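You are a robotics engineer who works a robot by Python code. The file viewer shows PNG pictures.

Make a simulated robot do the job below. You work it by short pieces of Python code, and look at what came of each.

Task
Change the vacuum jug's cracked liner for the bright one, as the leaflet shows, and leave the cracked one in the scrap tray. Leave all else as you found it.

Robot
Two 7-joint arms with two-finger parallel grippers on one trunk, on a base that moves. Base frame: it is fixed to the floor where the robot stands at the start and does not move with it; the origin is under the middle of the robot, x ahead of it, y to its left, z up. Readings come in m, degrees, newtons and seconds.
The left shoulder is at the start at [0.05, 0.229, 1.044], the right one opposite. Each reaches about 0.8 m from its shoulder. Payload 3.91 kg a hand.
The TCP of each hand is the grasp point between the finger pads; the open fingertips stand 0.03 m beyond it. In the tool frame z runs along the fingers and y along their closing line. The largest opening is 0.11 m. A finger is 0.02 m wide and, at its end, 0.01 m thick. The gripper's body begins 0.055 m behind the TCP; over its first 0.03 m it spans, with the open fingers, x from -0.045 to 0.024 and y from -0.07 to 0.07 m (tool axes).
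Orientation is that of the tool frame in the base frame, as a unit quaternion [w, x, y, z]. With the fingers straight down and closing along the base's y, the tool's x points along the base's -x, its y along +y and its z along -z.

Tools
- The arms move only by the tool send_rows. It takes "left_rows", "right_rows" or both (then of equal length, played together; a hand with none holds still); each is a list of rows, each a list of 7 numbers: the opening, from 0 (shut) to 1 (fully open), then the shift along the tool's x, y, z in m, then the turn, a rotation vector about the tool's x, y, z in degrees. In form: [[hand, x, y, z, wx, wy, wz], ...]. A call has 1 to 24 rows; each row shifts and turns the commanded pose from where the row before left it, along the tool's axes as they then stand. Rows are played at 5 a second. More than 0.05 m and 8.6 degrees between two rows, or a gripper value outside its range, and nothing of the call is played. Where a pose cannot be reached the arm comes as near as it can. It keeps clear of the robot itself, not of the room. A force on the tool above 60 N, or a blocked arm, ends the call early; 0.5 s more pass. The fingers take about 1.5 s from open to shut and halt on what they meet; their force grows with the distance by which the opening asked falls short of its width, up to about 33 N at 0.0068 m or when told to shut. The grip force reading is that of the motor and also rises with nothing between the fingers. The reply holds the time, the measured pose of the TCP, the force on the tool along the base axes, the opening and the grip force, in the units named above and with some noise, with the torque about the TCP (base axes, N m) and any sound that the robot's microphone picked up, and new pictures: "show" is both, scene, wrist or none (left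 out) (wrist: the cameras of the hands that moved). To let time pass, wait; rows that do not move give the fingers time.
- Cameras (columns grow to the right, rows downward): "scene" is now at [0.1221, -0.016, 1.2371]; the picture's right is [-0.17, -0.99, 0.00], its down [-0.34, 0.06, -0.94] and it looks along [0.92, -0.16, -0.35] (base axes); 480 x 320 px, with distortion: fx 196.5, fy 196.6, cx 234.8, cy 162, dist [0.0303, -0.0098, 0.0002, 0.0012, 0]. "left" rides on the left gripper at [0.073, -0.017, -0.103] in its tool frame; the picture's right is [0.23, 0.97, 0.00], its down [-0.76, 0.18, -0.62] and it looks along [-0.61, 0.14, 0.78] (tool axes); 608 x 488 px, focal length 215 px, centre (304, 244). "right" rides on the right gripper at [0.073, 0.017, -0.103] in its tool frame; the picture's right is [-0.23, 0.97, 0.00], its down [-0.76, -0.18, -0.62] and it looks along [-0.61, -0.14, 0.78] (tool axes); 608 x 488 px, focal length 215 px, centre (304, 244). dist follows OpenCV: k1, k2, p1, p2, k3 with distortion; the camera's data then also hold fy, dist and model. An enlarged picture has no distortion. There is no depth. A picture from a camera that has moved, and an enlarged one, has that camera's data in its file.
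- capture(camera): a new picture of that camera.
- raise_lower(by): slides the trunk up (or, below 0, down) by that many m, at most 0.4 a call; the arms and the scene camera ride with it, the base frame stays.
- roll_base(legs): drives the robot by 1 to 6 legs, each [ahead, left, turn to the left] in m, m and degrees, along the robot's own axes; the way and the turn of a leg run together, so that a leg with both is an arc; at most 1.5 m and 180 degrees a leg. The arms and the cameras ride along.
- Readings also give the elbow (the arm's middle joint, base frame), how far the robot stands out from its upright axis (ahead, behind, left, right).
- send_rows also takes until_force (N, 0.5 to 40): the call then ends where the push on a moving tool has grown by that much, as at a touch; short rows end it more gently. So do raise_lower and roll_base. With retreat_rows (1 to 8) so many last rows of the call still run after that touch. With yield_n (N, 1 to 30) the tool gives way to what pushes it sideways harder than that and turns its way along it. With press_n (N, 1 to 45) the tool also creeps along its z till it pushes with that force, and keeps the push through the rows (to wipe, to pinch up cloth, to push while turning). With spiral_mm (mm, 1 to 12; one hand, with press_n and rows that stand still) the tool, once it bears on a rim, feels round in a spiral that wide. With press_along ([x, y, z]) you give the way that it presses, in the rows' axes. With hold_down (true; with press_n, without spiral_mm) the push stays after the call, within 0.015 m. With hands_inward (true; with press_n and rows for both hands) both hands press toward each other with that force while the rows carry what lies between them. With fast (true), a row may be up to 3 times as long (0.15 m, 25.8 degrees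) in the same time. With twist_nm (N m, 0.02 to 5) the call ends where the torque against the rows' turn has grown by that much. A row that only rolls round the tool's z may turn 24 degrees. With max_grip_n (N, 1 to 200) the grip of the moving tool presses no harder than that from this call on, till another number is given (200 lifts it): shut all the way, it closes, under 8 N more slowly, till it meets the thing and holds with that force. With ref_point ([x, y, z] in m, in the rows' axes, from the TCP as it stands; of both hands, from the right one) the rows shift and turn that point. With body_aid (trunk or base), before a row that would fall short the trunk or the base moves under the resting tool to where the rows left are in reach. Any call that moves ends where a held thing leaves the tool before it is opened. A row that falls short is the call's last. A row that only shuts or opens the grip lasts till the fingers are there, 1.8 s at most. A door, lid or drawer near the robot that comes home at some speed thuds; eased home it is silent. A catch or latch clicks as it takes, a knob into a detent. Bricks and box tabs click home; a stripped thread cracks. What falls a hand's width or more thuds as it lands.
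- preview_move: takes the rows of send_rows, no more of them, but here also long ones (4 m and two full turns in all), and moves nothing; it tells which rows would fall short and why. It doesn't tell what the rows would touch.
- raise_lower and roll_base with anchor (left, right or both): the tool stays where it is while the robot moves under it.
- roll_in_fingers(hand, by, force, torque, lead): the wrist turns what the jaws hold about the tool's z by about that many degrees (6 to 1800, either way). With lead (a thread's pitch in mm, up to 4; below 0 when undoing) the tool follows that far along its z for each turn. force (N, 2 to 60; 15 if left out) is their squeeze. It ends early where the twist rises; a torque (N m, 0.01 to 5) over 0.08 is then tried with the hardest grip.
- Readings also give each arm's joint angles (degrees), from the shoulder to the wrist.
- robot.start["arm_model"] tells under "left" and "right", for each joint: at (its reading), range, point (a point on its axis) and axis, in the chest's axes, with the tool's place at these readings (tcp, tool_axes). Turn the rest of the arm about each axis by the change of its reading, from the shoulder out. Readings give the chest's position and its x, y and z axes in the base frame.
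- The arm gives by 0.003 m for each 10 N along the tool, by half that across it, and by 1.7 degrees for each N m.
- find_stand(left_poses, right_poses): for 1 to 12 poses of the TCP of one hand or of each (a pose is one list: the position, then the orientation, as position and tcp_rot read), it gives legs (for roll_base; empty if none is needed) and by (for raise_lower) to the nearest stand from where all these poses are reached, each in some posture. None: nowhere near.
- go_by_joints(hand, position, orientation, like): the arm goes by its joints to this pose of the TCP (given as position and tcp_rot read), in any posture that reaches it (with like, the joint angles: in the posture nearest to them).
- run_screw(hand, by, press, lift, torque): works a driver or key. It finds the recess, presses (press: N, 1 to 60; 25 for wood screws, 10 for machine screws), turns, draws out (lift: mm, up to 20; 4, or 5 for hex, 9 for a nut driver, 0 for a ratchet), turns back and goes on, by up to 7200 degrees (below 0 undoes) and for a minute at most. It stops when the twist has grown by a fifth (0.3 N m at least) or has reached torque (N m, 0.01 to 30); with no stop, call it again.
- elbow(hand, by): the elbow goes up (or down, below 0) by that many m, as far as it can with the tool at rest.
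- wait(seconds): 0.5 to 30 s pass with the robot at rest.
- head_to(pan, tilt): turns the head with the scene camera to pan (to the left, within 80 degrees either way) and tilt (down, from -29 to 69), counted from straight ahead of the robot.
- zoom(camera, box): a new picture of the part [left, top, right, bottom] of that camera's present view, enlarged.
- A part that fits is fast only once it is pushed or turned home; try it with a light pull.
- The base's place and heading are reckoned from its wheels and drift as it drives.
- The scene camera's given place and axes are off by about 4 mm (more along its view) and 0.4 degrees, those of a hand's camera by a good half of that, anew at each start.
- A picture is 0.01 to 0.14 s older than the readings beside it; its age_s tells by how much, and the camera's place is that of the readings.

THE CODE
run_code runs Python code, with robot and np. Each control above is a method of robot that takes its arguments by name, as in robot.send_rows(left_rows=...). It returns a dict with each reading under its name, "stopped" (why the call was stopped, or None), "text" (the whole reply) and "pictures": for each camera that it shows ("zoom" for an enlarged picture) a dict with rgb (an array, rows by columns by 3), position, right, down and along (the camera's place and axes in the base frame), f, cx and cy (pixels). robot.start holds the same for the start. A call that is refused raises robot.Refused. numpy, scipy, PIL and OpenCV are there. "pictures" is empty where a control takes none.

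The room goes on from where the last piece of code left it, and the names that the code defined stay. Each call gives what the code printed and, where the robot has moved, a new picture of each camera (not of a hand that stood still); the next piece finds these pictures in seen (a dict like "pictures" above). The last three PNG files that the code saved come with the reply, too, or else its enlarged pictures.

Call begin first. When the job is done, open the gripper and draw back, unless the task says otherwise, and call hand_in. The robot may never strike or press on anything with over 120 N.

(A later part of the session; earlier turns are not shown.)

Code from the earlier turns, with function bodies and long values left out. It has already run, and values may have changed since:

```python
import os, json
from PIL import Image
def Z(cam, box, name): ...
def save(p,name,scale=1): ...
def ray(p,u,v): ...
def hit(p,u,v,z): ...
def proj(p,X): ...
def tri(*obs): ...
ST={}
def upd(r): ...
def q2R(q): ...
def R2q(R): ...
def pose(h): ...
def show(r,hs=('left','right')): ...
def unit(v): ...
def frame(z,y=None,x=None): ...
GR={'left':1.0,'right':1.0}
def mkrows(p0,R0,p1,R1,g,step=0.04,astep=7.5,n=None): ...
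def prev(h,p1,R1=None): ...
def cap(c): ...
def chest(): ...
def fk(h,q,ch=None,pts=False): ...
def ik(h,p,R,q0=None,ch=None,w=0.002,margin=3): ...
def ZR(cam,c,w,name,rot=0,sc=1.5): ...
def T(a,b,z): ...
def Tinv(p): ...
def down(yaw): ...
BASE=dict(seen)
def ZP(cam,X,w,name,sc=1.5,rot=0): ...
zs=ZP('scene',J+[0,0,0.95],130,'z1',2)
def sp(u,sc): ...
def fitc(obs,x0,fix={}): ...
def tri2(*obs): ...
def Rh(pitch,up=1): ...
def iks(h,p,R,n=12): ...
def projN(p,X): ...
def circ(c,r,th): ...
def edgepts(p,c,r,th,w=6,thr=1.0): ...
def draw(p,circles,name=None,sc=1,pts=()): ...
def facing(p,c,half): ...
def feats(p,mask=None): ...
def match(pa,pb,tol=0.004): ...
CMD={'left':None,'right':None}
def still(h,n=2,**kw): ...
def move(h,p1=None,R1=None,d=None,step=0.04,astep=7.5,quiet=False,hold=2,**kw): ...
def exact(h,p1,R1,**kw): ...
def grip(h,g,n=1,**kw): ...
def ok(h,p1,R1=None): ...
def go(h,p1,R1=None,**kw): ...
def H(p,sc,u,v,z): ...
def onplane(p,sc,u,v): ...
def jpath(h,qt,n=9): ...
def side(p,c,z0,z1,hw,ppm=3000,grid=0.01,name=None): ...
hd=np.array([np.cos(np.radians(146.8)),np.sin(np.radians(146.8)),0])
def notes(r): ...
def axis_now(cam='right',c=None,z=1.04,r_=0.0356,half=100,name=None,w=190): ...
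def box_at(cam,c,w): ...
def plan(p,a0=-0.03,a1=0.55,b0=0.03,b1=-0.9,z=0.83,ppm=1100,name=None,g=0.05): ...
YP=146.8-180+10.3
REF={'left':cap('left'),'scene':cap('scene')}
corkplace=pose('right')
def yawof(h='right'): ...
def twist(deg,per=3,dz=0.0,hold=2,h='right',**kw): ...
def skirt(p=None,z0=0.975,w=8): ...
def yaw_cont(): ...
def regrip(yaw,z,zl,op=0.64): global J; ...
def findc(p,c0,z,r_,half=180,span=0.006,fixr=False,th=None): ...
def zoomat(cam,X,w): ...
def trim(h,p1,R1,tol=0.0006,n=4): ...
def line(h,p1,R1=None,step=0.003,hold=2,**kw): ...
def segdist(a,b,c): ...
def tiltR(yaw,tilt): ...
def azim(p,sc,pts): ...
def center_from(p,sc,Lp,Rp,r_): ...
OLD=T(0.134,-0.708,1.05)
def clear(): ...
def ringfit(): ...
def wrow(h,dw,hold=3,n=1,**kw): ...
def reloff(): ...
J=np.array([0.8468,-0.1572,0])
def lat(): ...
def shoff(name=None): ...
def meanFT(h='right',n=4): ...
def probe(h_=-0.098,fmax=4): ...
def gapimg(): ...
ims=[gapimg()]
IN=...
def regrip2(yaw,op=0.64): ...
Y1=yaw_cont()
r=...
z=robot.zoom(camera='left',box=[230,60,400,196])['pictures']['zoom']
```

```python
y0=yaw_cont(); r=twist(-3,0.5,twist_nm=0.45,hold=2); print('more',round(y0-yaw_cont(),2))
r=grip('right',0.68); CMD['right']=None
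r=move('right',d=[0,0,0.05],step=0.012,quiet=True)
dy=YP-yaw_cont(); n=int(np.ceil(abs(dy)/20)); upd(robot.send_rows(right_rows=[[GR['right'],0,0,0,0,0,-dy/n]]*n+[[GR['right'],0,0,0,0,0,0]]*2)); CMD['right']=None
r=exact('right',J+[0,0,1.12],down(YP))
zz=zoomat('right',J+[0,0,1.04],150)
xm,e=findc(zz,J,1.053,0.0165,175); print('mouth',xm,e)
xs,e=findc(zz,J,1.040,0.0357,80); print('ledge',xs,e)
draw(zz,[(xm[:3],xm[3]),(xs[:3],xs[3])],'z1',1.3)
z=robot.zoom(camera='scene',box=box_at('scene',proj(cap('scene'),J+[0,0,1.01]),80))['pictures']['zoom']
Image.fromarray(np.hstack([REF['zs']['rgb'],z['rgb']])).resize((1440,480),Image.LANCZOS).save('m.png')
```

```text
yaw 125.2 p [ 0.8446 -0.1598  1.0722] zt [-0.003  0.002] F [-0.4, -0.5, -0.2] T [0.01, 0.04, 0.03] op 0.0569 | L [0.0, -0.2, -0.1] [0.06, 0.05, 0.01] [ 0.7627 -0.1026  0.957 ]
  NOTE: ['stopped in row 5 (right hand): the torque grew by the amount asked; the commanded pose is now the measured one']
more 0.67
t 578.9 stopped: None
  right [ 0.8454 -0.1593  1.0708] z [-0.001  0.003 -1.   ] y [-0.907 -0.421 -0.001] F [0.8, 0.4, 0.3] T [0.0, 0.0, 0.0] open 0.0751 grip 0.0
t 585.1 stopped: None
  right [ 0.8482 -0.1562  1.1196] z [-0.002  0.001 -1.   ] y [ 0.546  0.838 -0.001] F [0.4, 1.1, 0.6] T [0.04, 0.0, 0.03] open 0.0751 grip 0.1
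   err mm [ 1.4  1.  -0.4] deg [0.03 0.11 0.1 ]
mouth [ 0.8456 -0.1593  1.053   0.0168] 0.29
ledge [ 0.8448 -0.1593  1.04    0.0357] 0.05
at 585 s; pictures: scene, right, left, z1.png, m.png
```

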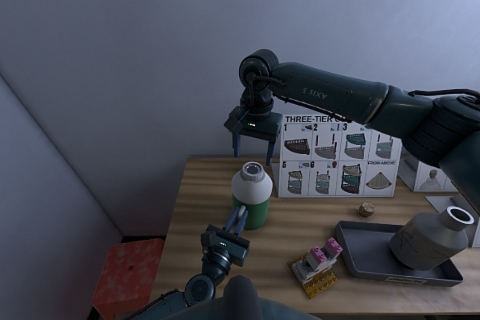

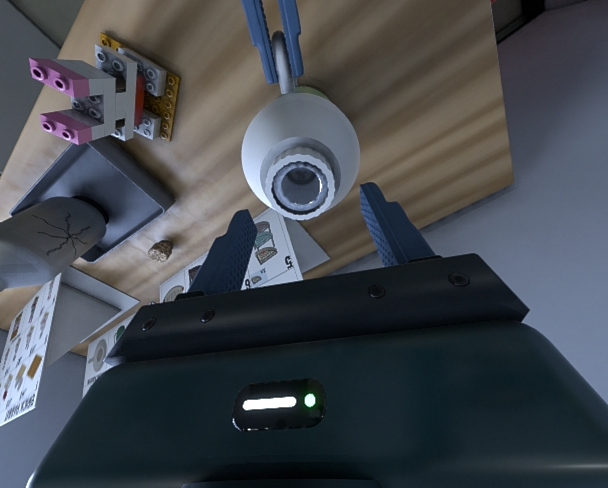

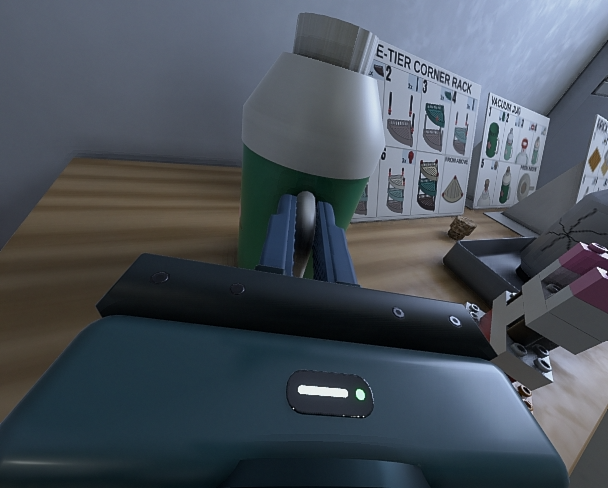

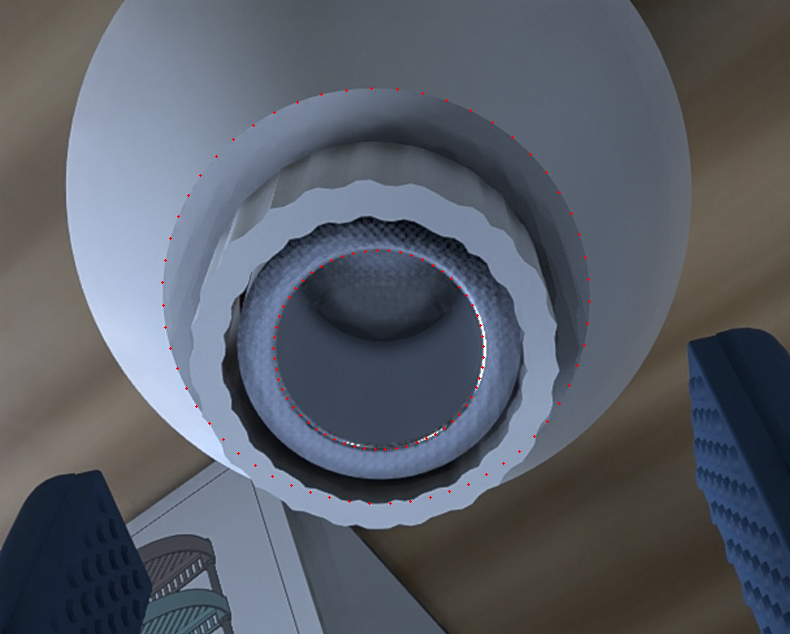

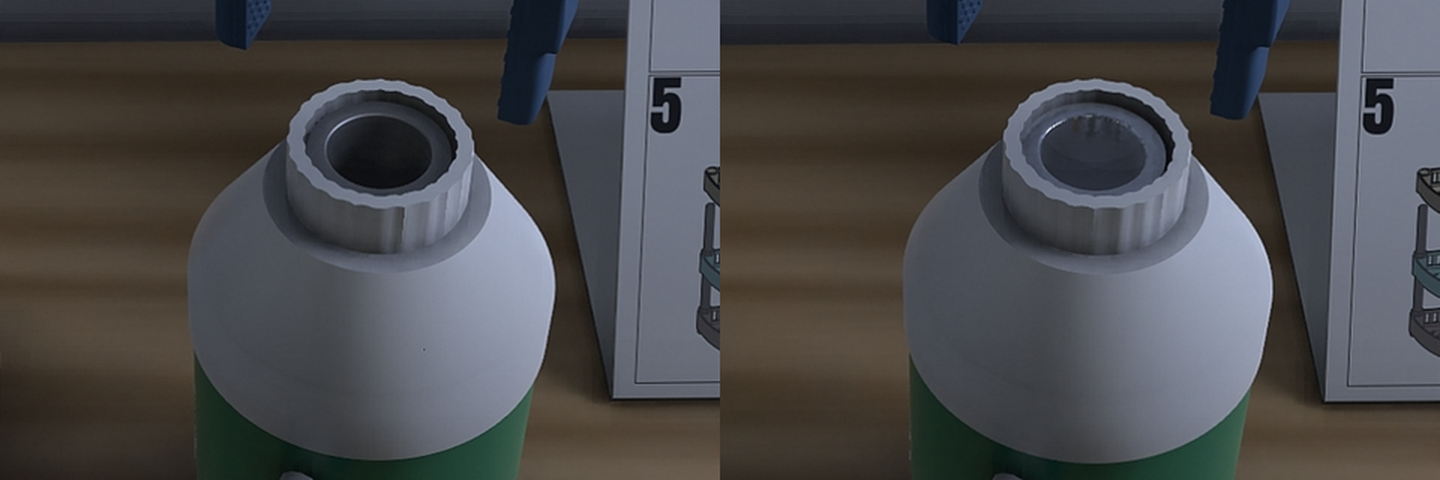

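```python
MO=np.array([0.8450,-0.1593,0])
CP=corkplace[0].copy(); CP[2]=0; YC=-35
r=grip('right',0.52)
r=go('right',CP+[0,0,1.15],down(YC),quiet=True); print(ST['right_joint angles'],Tinv(ST['right_elbow']))
r=robot.elbow(hand='right',by=0.03); upd(r); notes(r); CMD['right']=None; print(ST['right_joint angles'],Tinv(ST['right_elbow']))
q,e,a=ik('right',CP+[0,0,0.889],down(YC)); P=fk('right',q,pts=True); print(q.round(0),e,segdist(P[3],P[5],OLD))
r=go('right',CP+[0,0,1.0],down(YC),step=0.02,until_force=5); print(clear(),ST['right_joint angles'],Tinv(ST['right_elbow']))
zz=zoomat('right',CP+[0,0,0.87],110); draw(zz,[(CP+[0,0,0.879],0.0185)],'z1',1.3);
```

```text
t 585.7 stopped: None
  right [ 0.8482 -0.1562  1.1196] z [-0.002  0.001 -1.   ] y [ 0.546  0.838 -0.001] F [-0.5, -0.4, 0.1] T [0.0, -0.01, 0.0] open 0.057 grip 0.1
[89.6, 61.2, -76.8, 75.2, -93.4, 102.4, -130.9] [-0.0139 -0.7124  1.2743]
[101.8, 61.5, -95.9, 75.4, -85.6, 95.8, -130.8] [-0.0173 -0.7092  1.3072]
[  73.   53. -101.   62.  -88.   63. -135.] 1.386095264992428e-07 0.09847485978227405
t 596.0 stopped: None
  right [ 0.783  -0.5514  0.9996] z [-0.001  0.003 -1.   ] y [0.712 0.702 0.001] F [-0.1, 0.8, -0.8] T [-0.02, -0.03, 0.01] open 0.057 grip 0.0
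   err mm [ 1.4 -3.4 -0.4] deg [ 0.15  0.06 -0.09]
0.173 [86.2, 60.1, -100.9, 72.3, -87.4, 75.9, -132.6] [-0.0109 -0.7072  1.2606]
at 596 s; pictures: scene, right, left, z1.png
```

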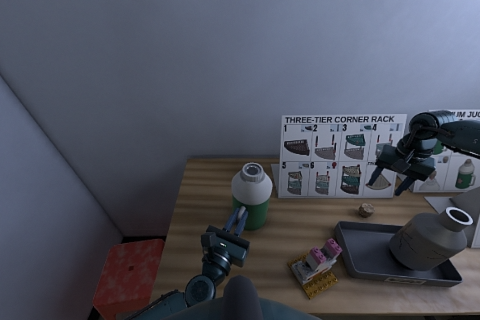

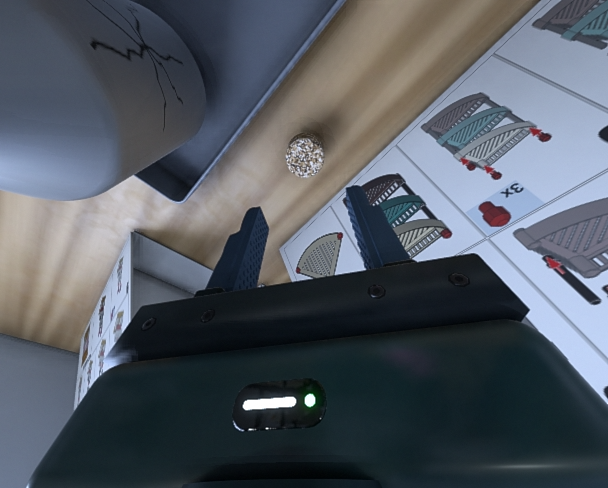

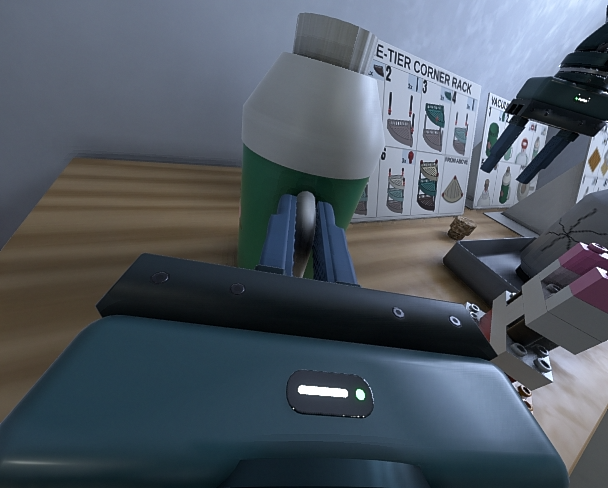

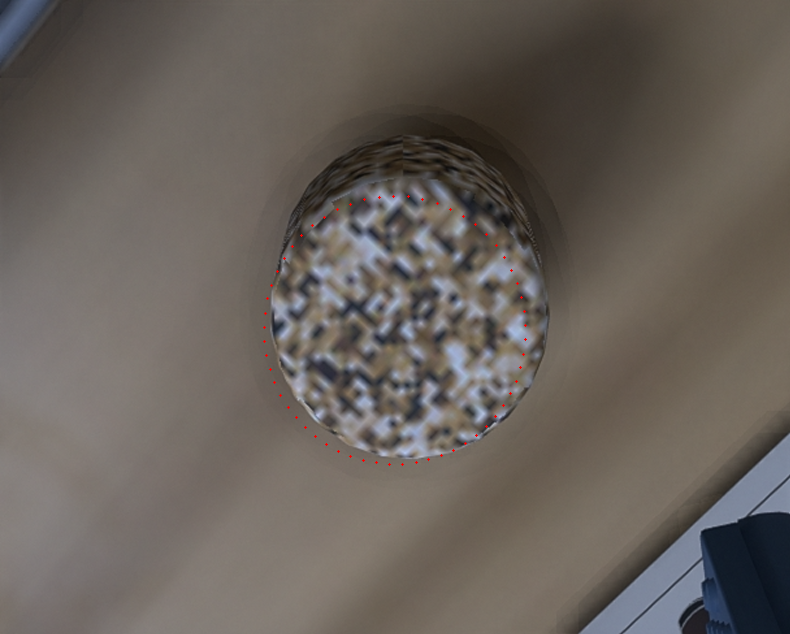

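```python
CPt=CP+0.0013*down(YC)[:,0]+0.0006*down(YC)[:,1]; YC=-25; CMD['right']=None
r=move('right',CPt+[0,0,0.93],down(YC),step=0.008,until_force=3,quiet=True); print(clear())
if not r['stopped']:
    CMD['right']=None
    r=move('right',CPt+[0,0,0.891],down(YC),step=0.004,until_force=3,hold=3); print(clear())
if not r['stopped']:
    r=grip('right',0.0,max_grip_n=7); r=show(still('right',3),('right',))
    r=grip('right',0.0,max_grip_n=20); r=show(still('right',3),('right',))
    cg=pose('right'); CMD['right']=None
    r=move('right',CPt+[0,0,0.98],down(YC),step=0.015,quiet=True)
    r=move('right',CPt+[0,0,1.16],down(YC),step=0.03,quiet=True)
    r=go('right',MO+[0,0,1.16],down(YP),quiet=True)
    r=exact('right',MO-0.0012*down(YP)[:,1]+[0,0,1.125],down(YP))
    z=ZR('left',(335,40),130,'z2',0,1.3)
    zsc=ZP('scene',MO+[0,0,1.08],60,'z1',2)
    zz=ZP('right',MO+[0,0,1.08],150,'z3',1.3)
```

```text
0.126
t 602.4 stopped: None
  right [ 0.7819 -0.548   0.8899] z [ 0.001 -0.004 -1.   ] y [ 0.576  0.817 -0.003] F [0.6, 0.0, 0.8] T [0.03, -0.02, -0.02] open 0.057 grip 0.1
   err mm [ 0.8 -1.3 -1.1] deg [-0.25 -0.04  0.13]
0.099
t 604.2 stopped: None
  right [ 0.7819 -0.5475  0.8902] z [ 0.002 -0.007 -1.   ] y [ 0.576  0.817 -0.005] F [-0.6, 0.2, 0.0] T [0.0, 0.0, 0.0] open 0.0382 grip 8.6
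t 604.9 stopped: None
  right [ 0.7818 -0.5476  0.8902] z [ 0.002 -0.007 -1.   ] y [ 0.576  0.817 -0.005] F [-0.3, 0.8, 0.2] T [0.01, 0.02, -0.01] open 0.0382 grip 8.6
t 605.4 stopped: None
  right [ 0.7818 -0.5476  0.8902] z [ 0.002 -0.007 -1.   ] y [ 0.576  0.817 -0.005] F [0.1, -0.1, -0.5] T [0.01, 0.02, 0.03] open 0.0383 grip 18.5
t 606.1 stopped: None
  right [ 0.7818 -0.5477  0.8902] z [ 0.002 -0.007 -1.   ] y [ 0.576  0.817 -0.005] F [0.1, -0.9, -0.6] T [0.01, -0.01, 0.03] open 0.0383 grip 18.9
t 613.6 stopped: None
  right [ 0.8444 -0.1587  1.1248] z [ 0.004  0.001 -1.   ] y [0.545 0.839 0.003] F [0.2, 1.2, -1.2] T [0.02, -0.03, -0.01] open 0.0383 grip 18.5
   err mm [ 0.1  1.6 -0.2] deg [ 0.04 -0.25  0.21]
at 614 s; pictures: scene, right, z2.png, z1.png, z3.png
```

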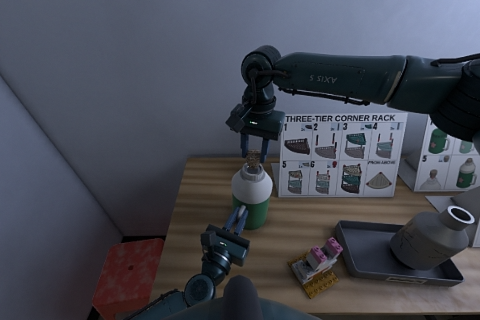

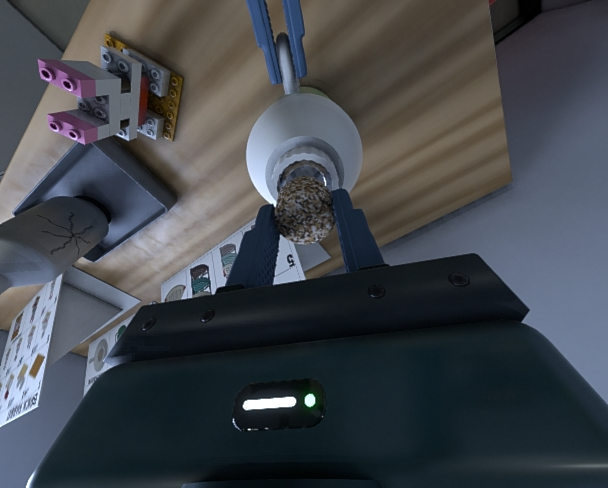

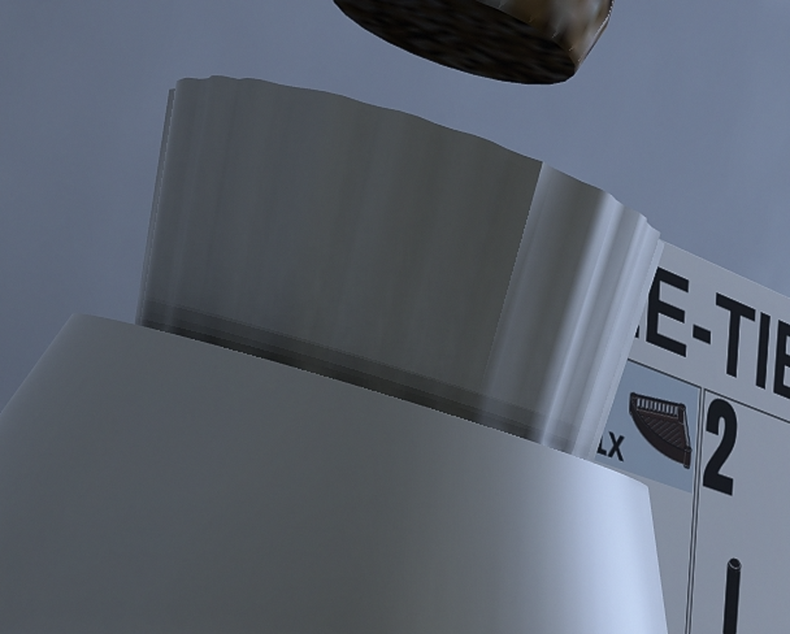

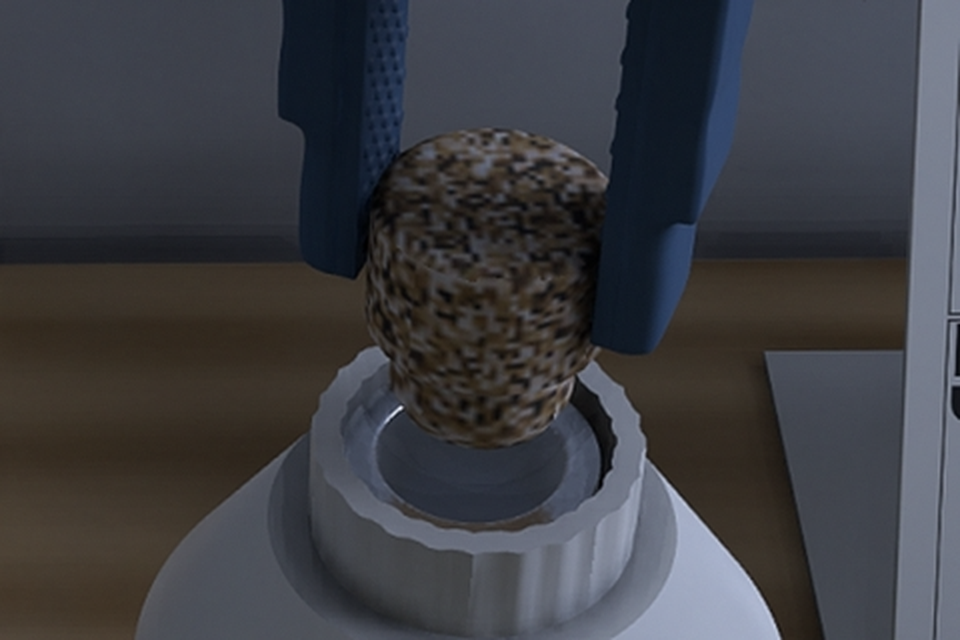

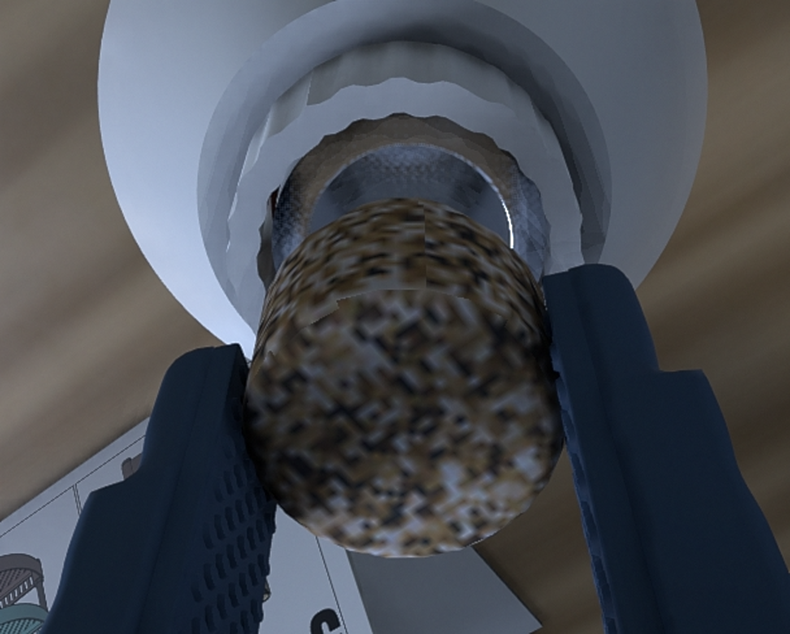

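```python
p_,R_=pose('right')
xs,e=findc(zz,MO,1.040,0.0357,80); print('ledge',xs,e,R_.T@(xs[:3]-p_))
xm,e=findc(zz,MO,1.053,0.0167,70,fixr=True); print('mouth',xm,e,R_.T@(xm[:3]-p_))
xc,e=findc(zz,p_,p_[2]-0.0115,0.0195,70,th=facing(zz,p_,70)+np.pi); print('cork',xc,e,R_.T@(xc[:3]-p_))
d=(xm-xc)[:2]; print(d)
r=wrow('right',[float(np.clip(d[0],-.002,.002))*0.7,float(np.clip(d[1],-.002,.002))*0.7,-0.011],n=5)
z=ZR('left',(335,40),130,'z2',0,1.3); os.remove('z2.png'); side(z,MO,1.035,1.075,0.04,ppm=10000,grid=0.005,name='s1'); print(pose('right')[0])
r=wrow('right',[0,0,1.0885-pose('right')[0][2]],n=20,until_force=3); show(r,('right',))
zsc=ZP('scene',MO+[0,0,1.07],60,'z1',2)
```

```text
ledge [ 0.8464 -0.1587  1.04    0.0355] 0.03 [-0.0014  0.0008  0.0848]
mouth [ 0.8415 -0.1583  1.053   0.0167] 0.28 [ 0.0029 -0.0015  0.0718]
cork [ 0.8444 -0.1574  1.1133  0.0193] 0.21 [0.0008 0.0011 0.0115]
[-0.0029 -0.0009]
[ 0.8442 -0.1602  1.1139]
  NOTE: ["stopped in row 20 (right hand): the force on the tool changed by as much as was asked; the commanded pose now lies on the row's line, as far along as the tool got"]
t 619.8 stopped: stopped in row 20 (right hand): the force on the tool changed by as much as was asked; the commanded pose now lies on the row's line, as far along as the tool got
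  right [ 0.8433 -0.1605  1.0918] z [ 0.004  0.001 -1.   ] y [0.545 0.839 0.003] F [0.7, 0.3, -0.5] T [0.02, -0.01, -0.01] open 0.0383 grip 18.0
at 620 s; pictures: scene, right, s1.png, z1.png
```

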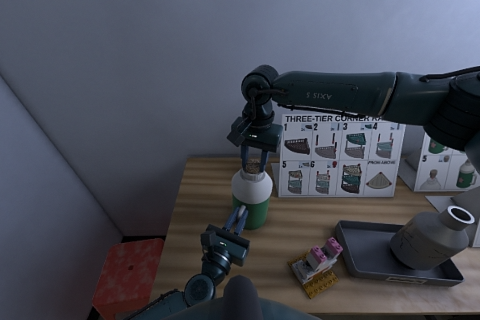

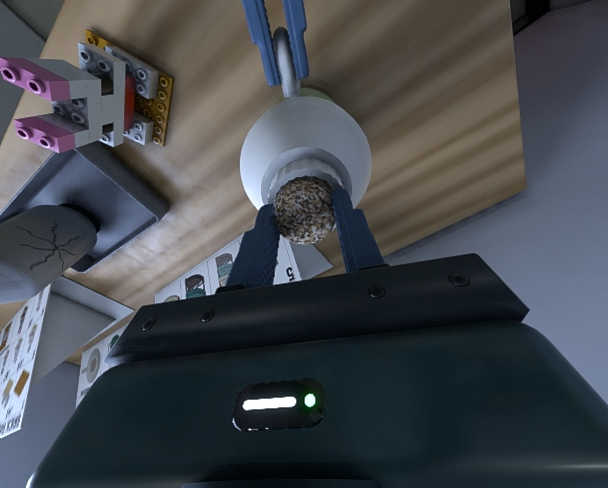

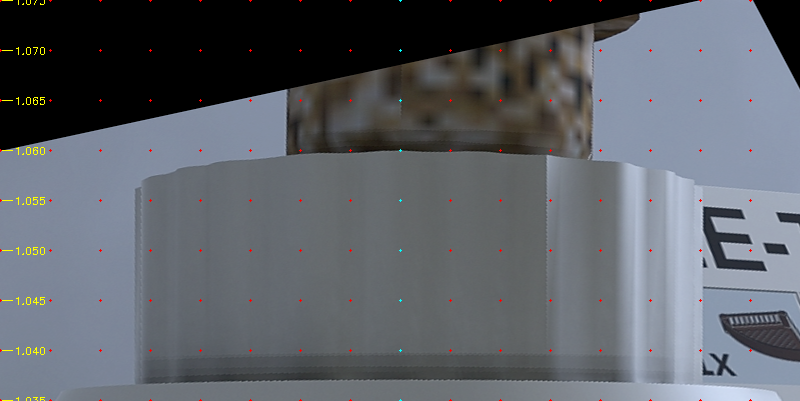

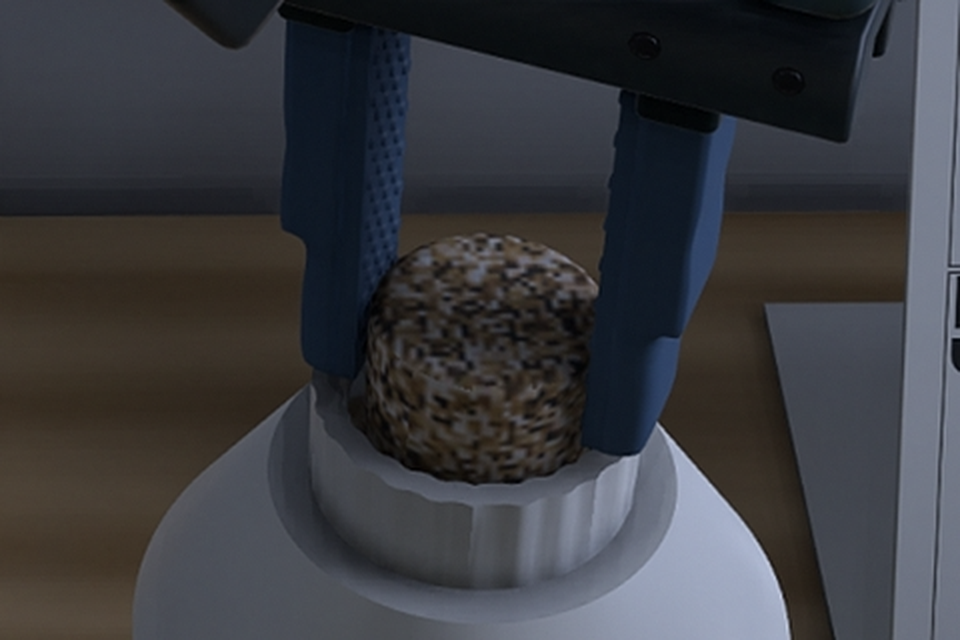

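```python
for i in range(4):
    r=wrow('right',[0,0,-0.001],n=2); print(pose('right')[0],r['right_ft_force'],r['right_wrist_torque'])
    if r['right_ft_force'][2]>5: break
r=wrow('right',[0,0,0.002],n=2); print(pose('right')[0],r['right_ft_force'])
r=grip('right',0.6,max_grip_n=200); CMD['right']=None
r=move('right',d=[0,0,0.07],step=0.012)
r=go('right',T(0.2,-0.42,1.27),down(0),quiet=True)
r=grip('right',1.0)
r=grip('left',0.2); r=grip('left',0.4); CMD['left']=None
r=move('left',pose('left')[0]+hd*0.076+[0,0,0.013],step=0.008,until_force=4)
zl6=ZP('left',J+[0,0,0.99],300,'z1',1.3); os.remove('z1.png')
a=side(zl6,MO,0.95,1.10,0.09)
zl7=BASE and None
zs_=ZP('scene',J+[0,0,0.95],130,'z1',1); os.remove('z1.png')
Image.fromarray(np.hstack([zs['rgb'],zs_['rgb']])).resize((1600,533),Image.LANCZOS).save('m.png'); Image.fromarray(a).save('s1.png')
```

```text
[ 0.8433 -0.161   1.0917] [1.1, 0.4, 2.0] [0.01, -0.03, -0.01]
[ 0.8433 -0.1605  1.0921] [0.8, 0.9, 3.9] [-0.02, -0.07, 0.01]
[ 0.8436 -0.1601  1.092 ] [0.4, 1.1, 6.2] [-0.06, -0.03, 0.01]
[ 0.8421 -0.1603  1.0919] [2.4, 0.3, 2.4]
t 625.0 stopped: None
  right [ 0.8426 -0.1596  1.091 ] z [ 0.003  0.003 -1.   ] y [0.546 0.838 0.004] F [-0.3, -0.5, -0.2] T [-0.01, 0.03, -0.01] open 0.066 grip 0.0
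t 626.7 stopped: None
  right [ 0.8423 -0.1606  1.1608] z [ 0.003  0.003 -1.   ] y [0.546 0.838 0.004] F [0.0, -0.2, -0.2] T [-0.01, 0.01, -0.01] open 0.066 grip 0.0
   err mm [-0.3 -1.  -0.2] deg [0. 0. 0.]
t 629.4 stopped: None
  right [ 0.7487 -0.2982  1.2728] z [-0.002  0.    -1.   ] y [ 0.179  0.984 -0.   ] F [-0.2, 0.7, 0.4] T [0.0, -0.02, 0.0] open 0.1098 grip 0.1
t 630.0 stopped: None
  left [ 0.7625 -0.1026  0.957 ] z [ 0.826 -0.564 -0.003] y [-0.564 -0.826 -0.004] F [-0.2, -0.2, -0.5] T [0.0, 0.01, 0.02] open 0.0218 grip 0.0
t 630.8 stopped: None
  left [ 0.7625 -0.1026  0.957 ] z [ 0.825 -0.565 -0.002] y [-0.565 -0.825 -0.002] F [0.8, 0.4, 0.1] T [0.02, -0.01, 0.02] open 0.0438 grip 0.0
t 634.5 stopped: None
  left [ 0.6986 -0.0625  0.9708] z [ 0.825 -0.565 -0.003] y [-0.565 -0.825 -0.005] F [0.0, 0.0, 0.8] T [0.02, 0.01, 0.0] open 0.0438 grip 0.0
   err mm [-0.3 -1.5  0.8] deg [ 0.15 -0.05 -0.  ]
at 635 s; pictures: scene, right, left, m.png, s1.png
```

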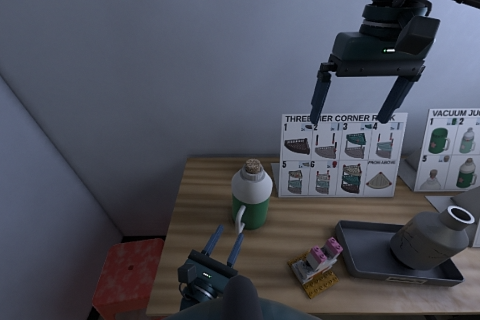

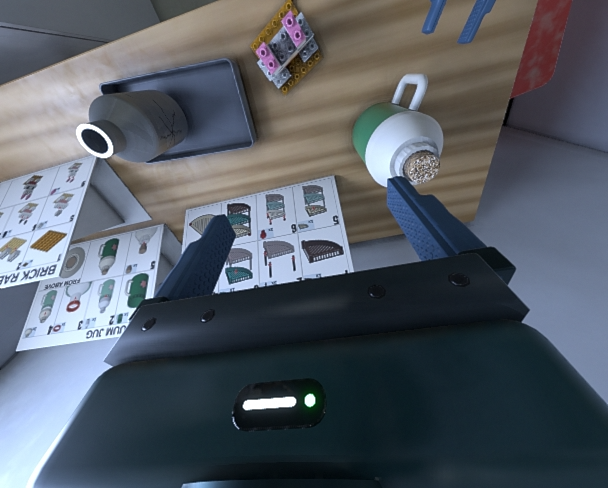

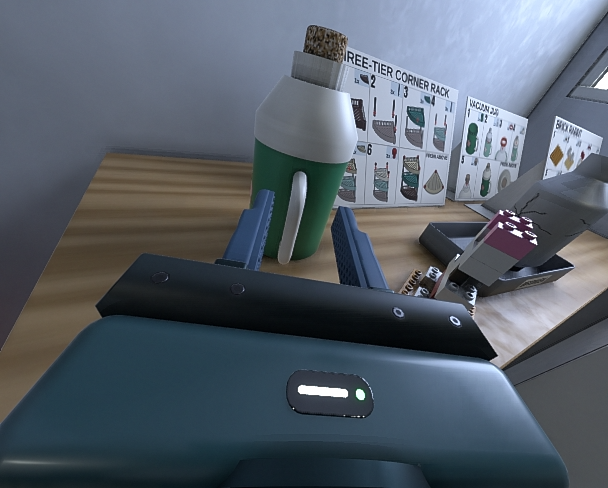

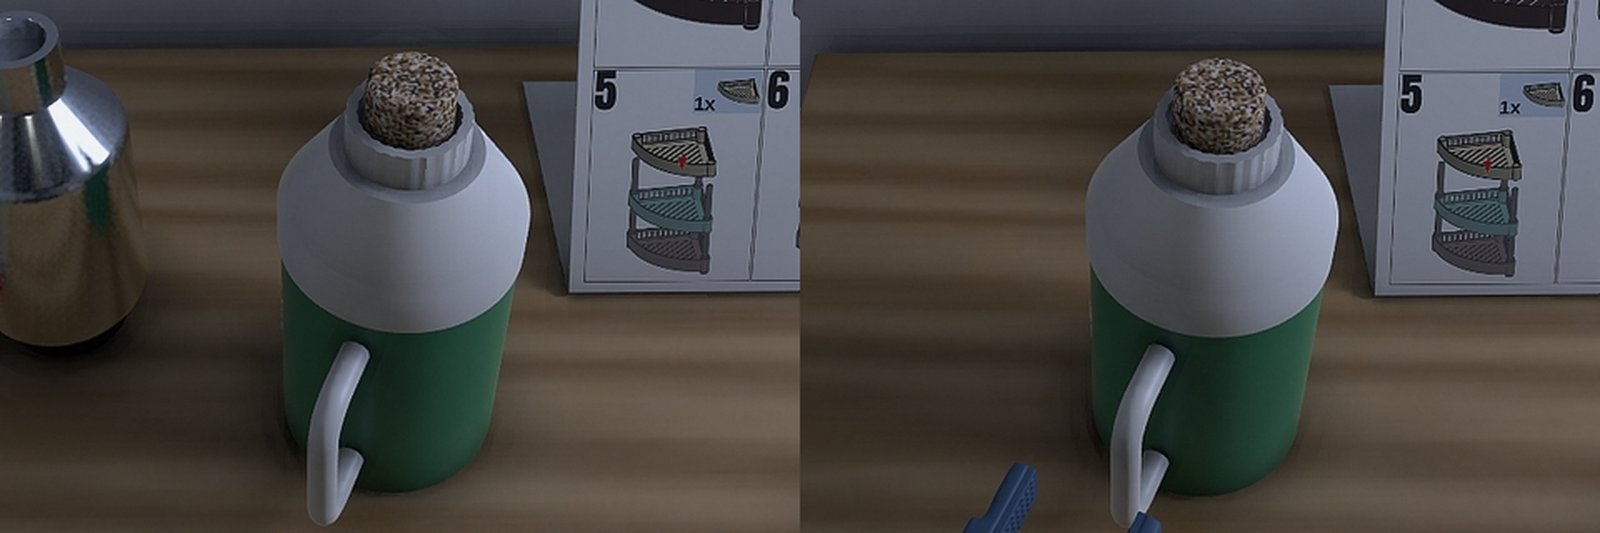

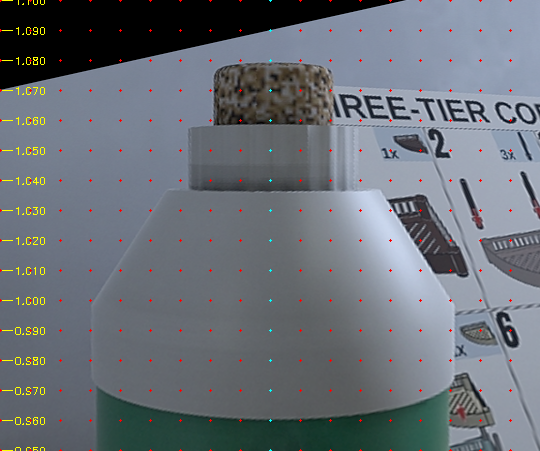

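```python
r=grip('left',1.0)
r=robot.roll_base(legs=[[-0.2,0,0]]); show(r); notes(r)
r=upd(robot.head_to(pan=-8,tilt=42)); r=upd(robot.wait(seconds=2)); notes(r)
z=ZP('scene',T(0.2,-0.47,0.92),260,'z1',2.2)
```

```text
t 635.7 stopped: None
  left [ 0.6986 -0.0624  0.9708] z [ 0.827 -0.562 -0.003] y [-0.563 -0.827 -0.005] F [-0.3, -0.3, 0.2] T [0.02, 0.02, 0.03] open 0.1097 grip 0.0
t 637.8 stopped: None
  left [ 0.5027 -0.0287  0.9699] z [ 0.826 -0.564 -0.003] y [-0.564 -0.826 -0.004] F [0.5, 0.2, -0.2] T [-0.01, -0.01, 0.0] open 0.1097 grip 0.0
  right [ 0.5521 -0.2635  1.2712] z [-0.006  0.001 -1.   ] y [ 0.177  0.984 -0.001] F [-0.1, 0.1, 0.5] T [-0.02, 0.04, 0.03] open 0.1098 grip 0.1
at 641 s; pictures: scene, right, left, z1.png
```

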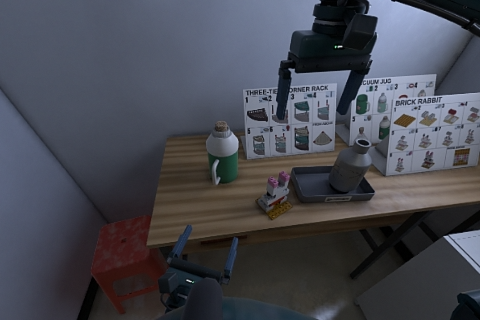

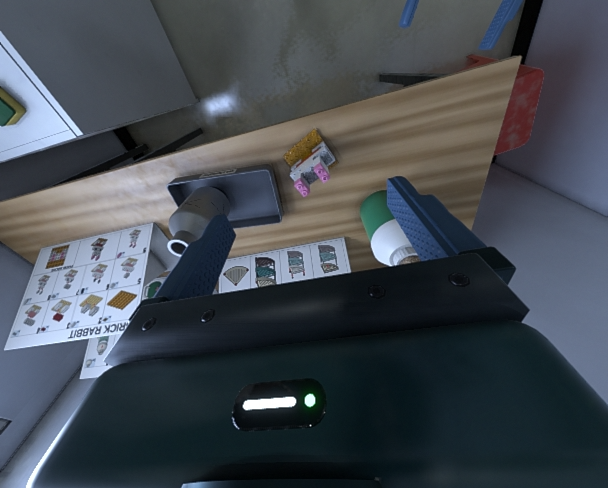

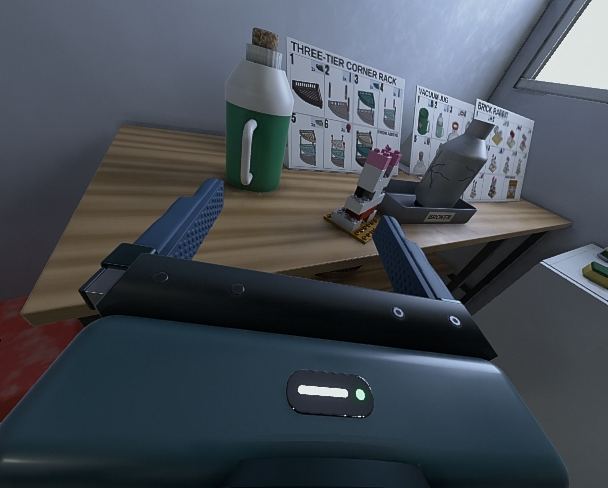

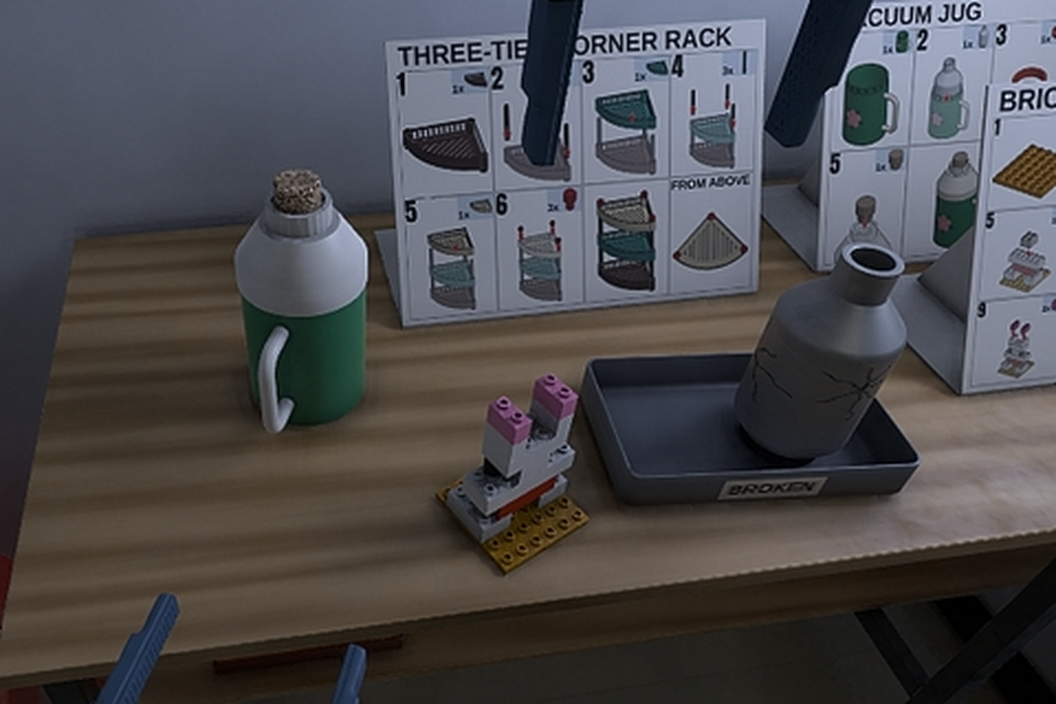

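Request:
hand_in()

```text
Handed in.
```

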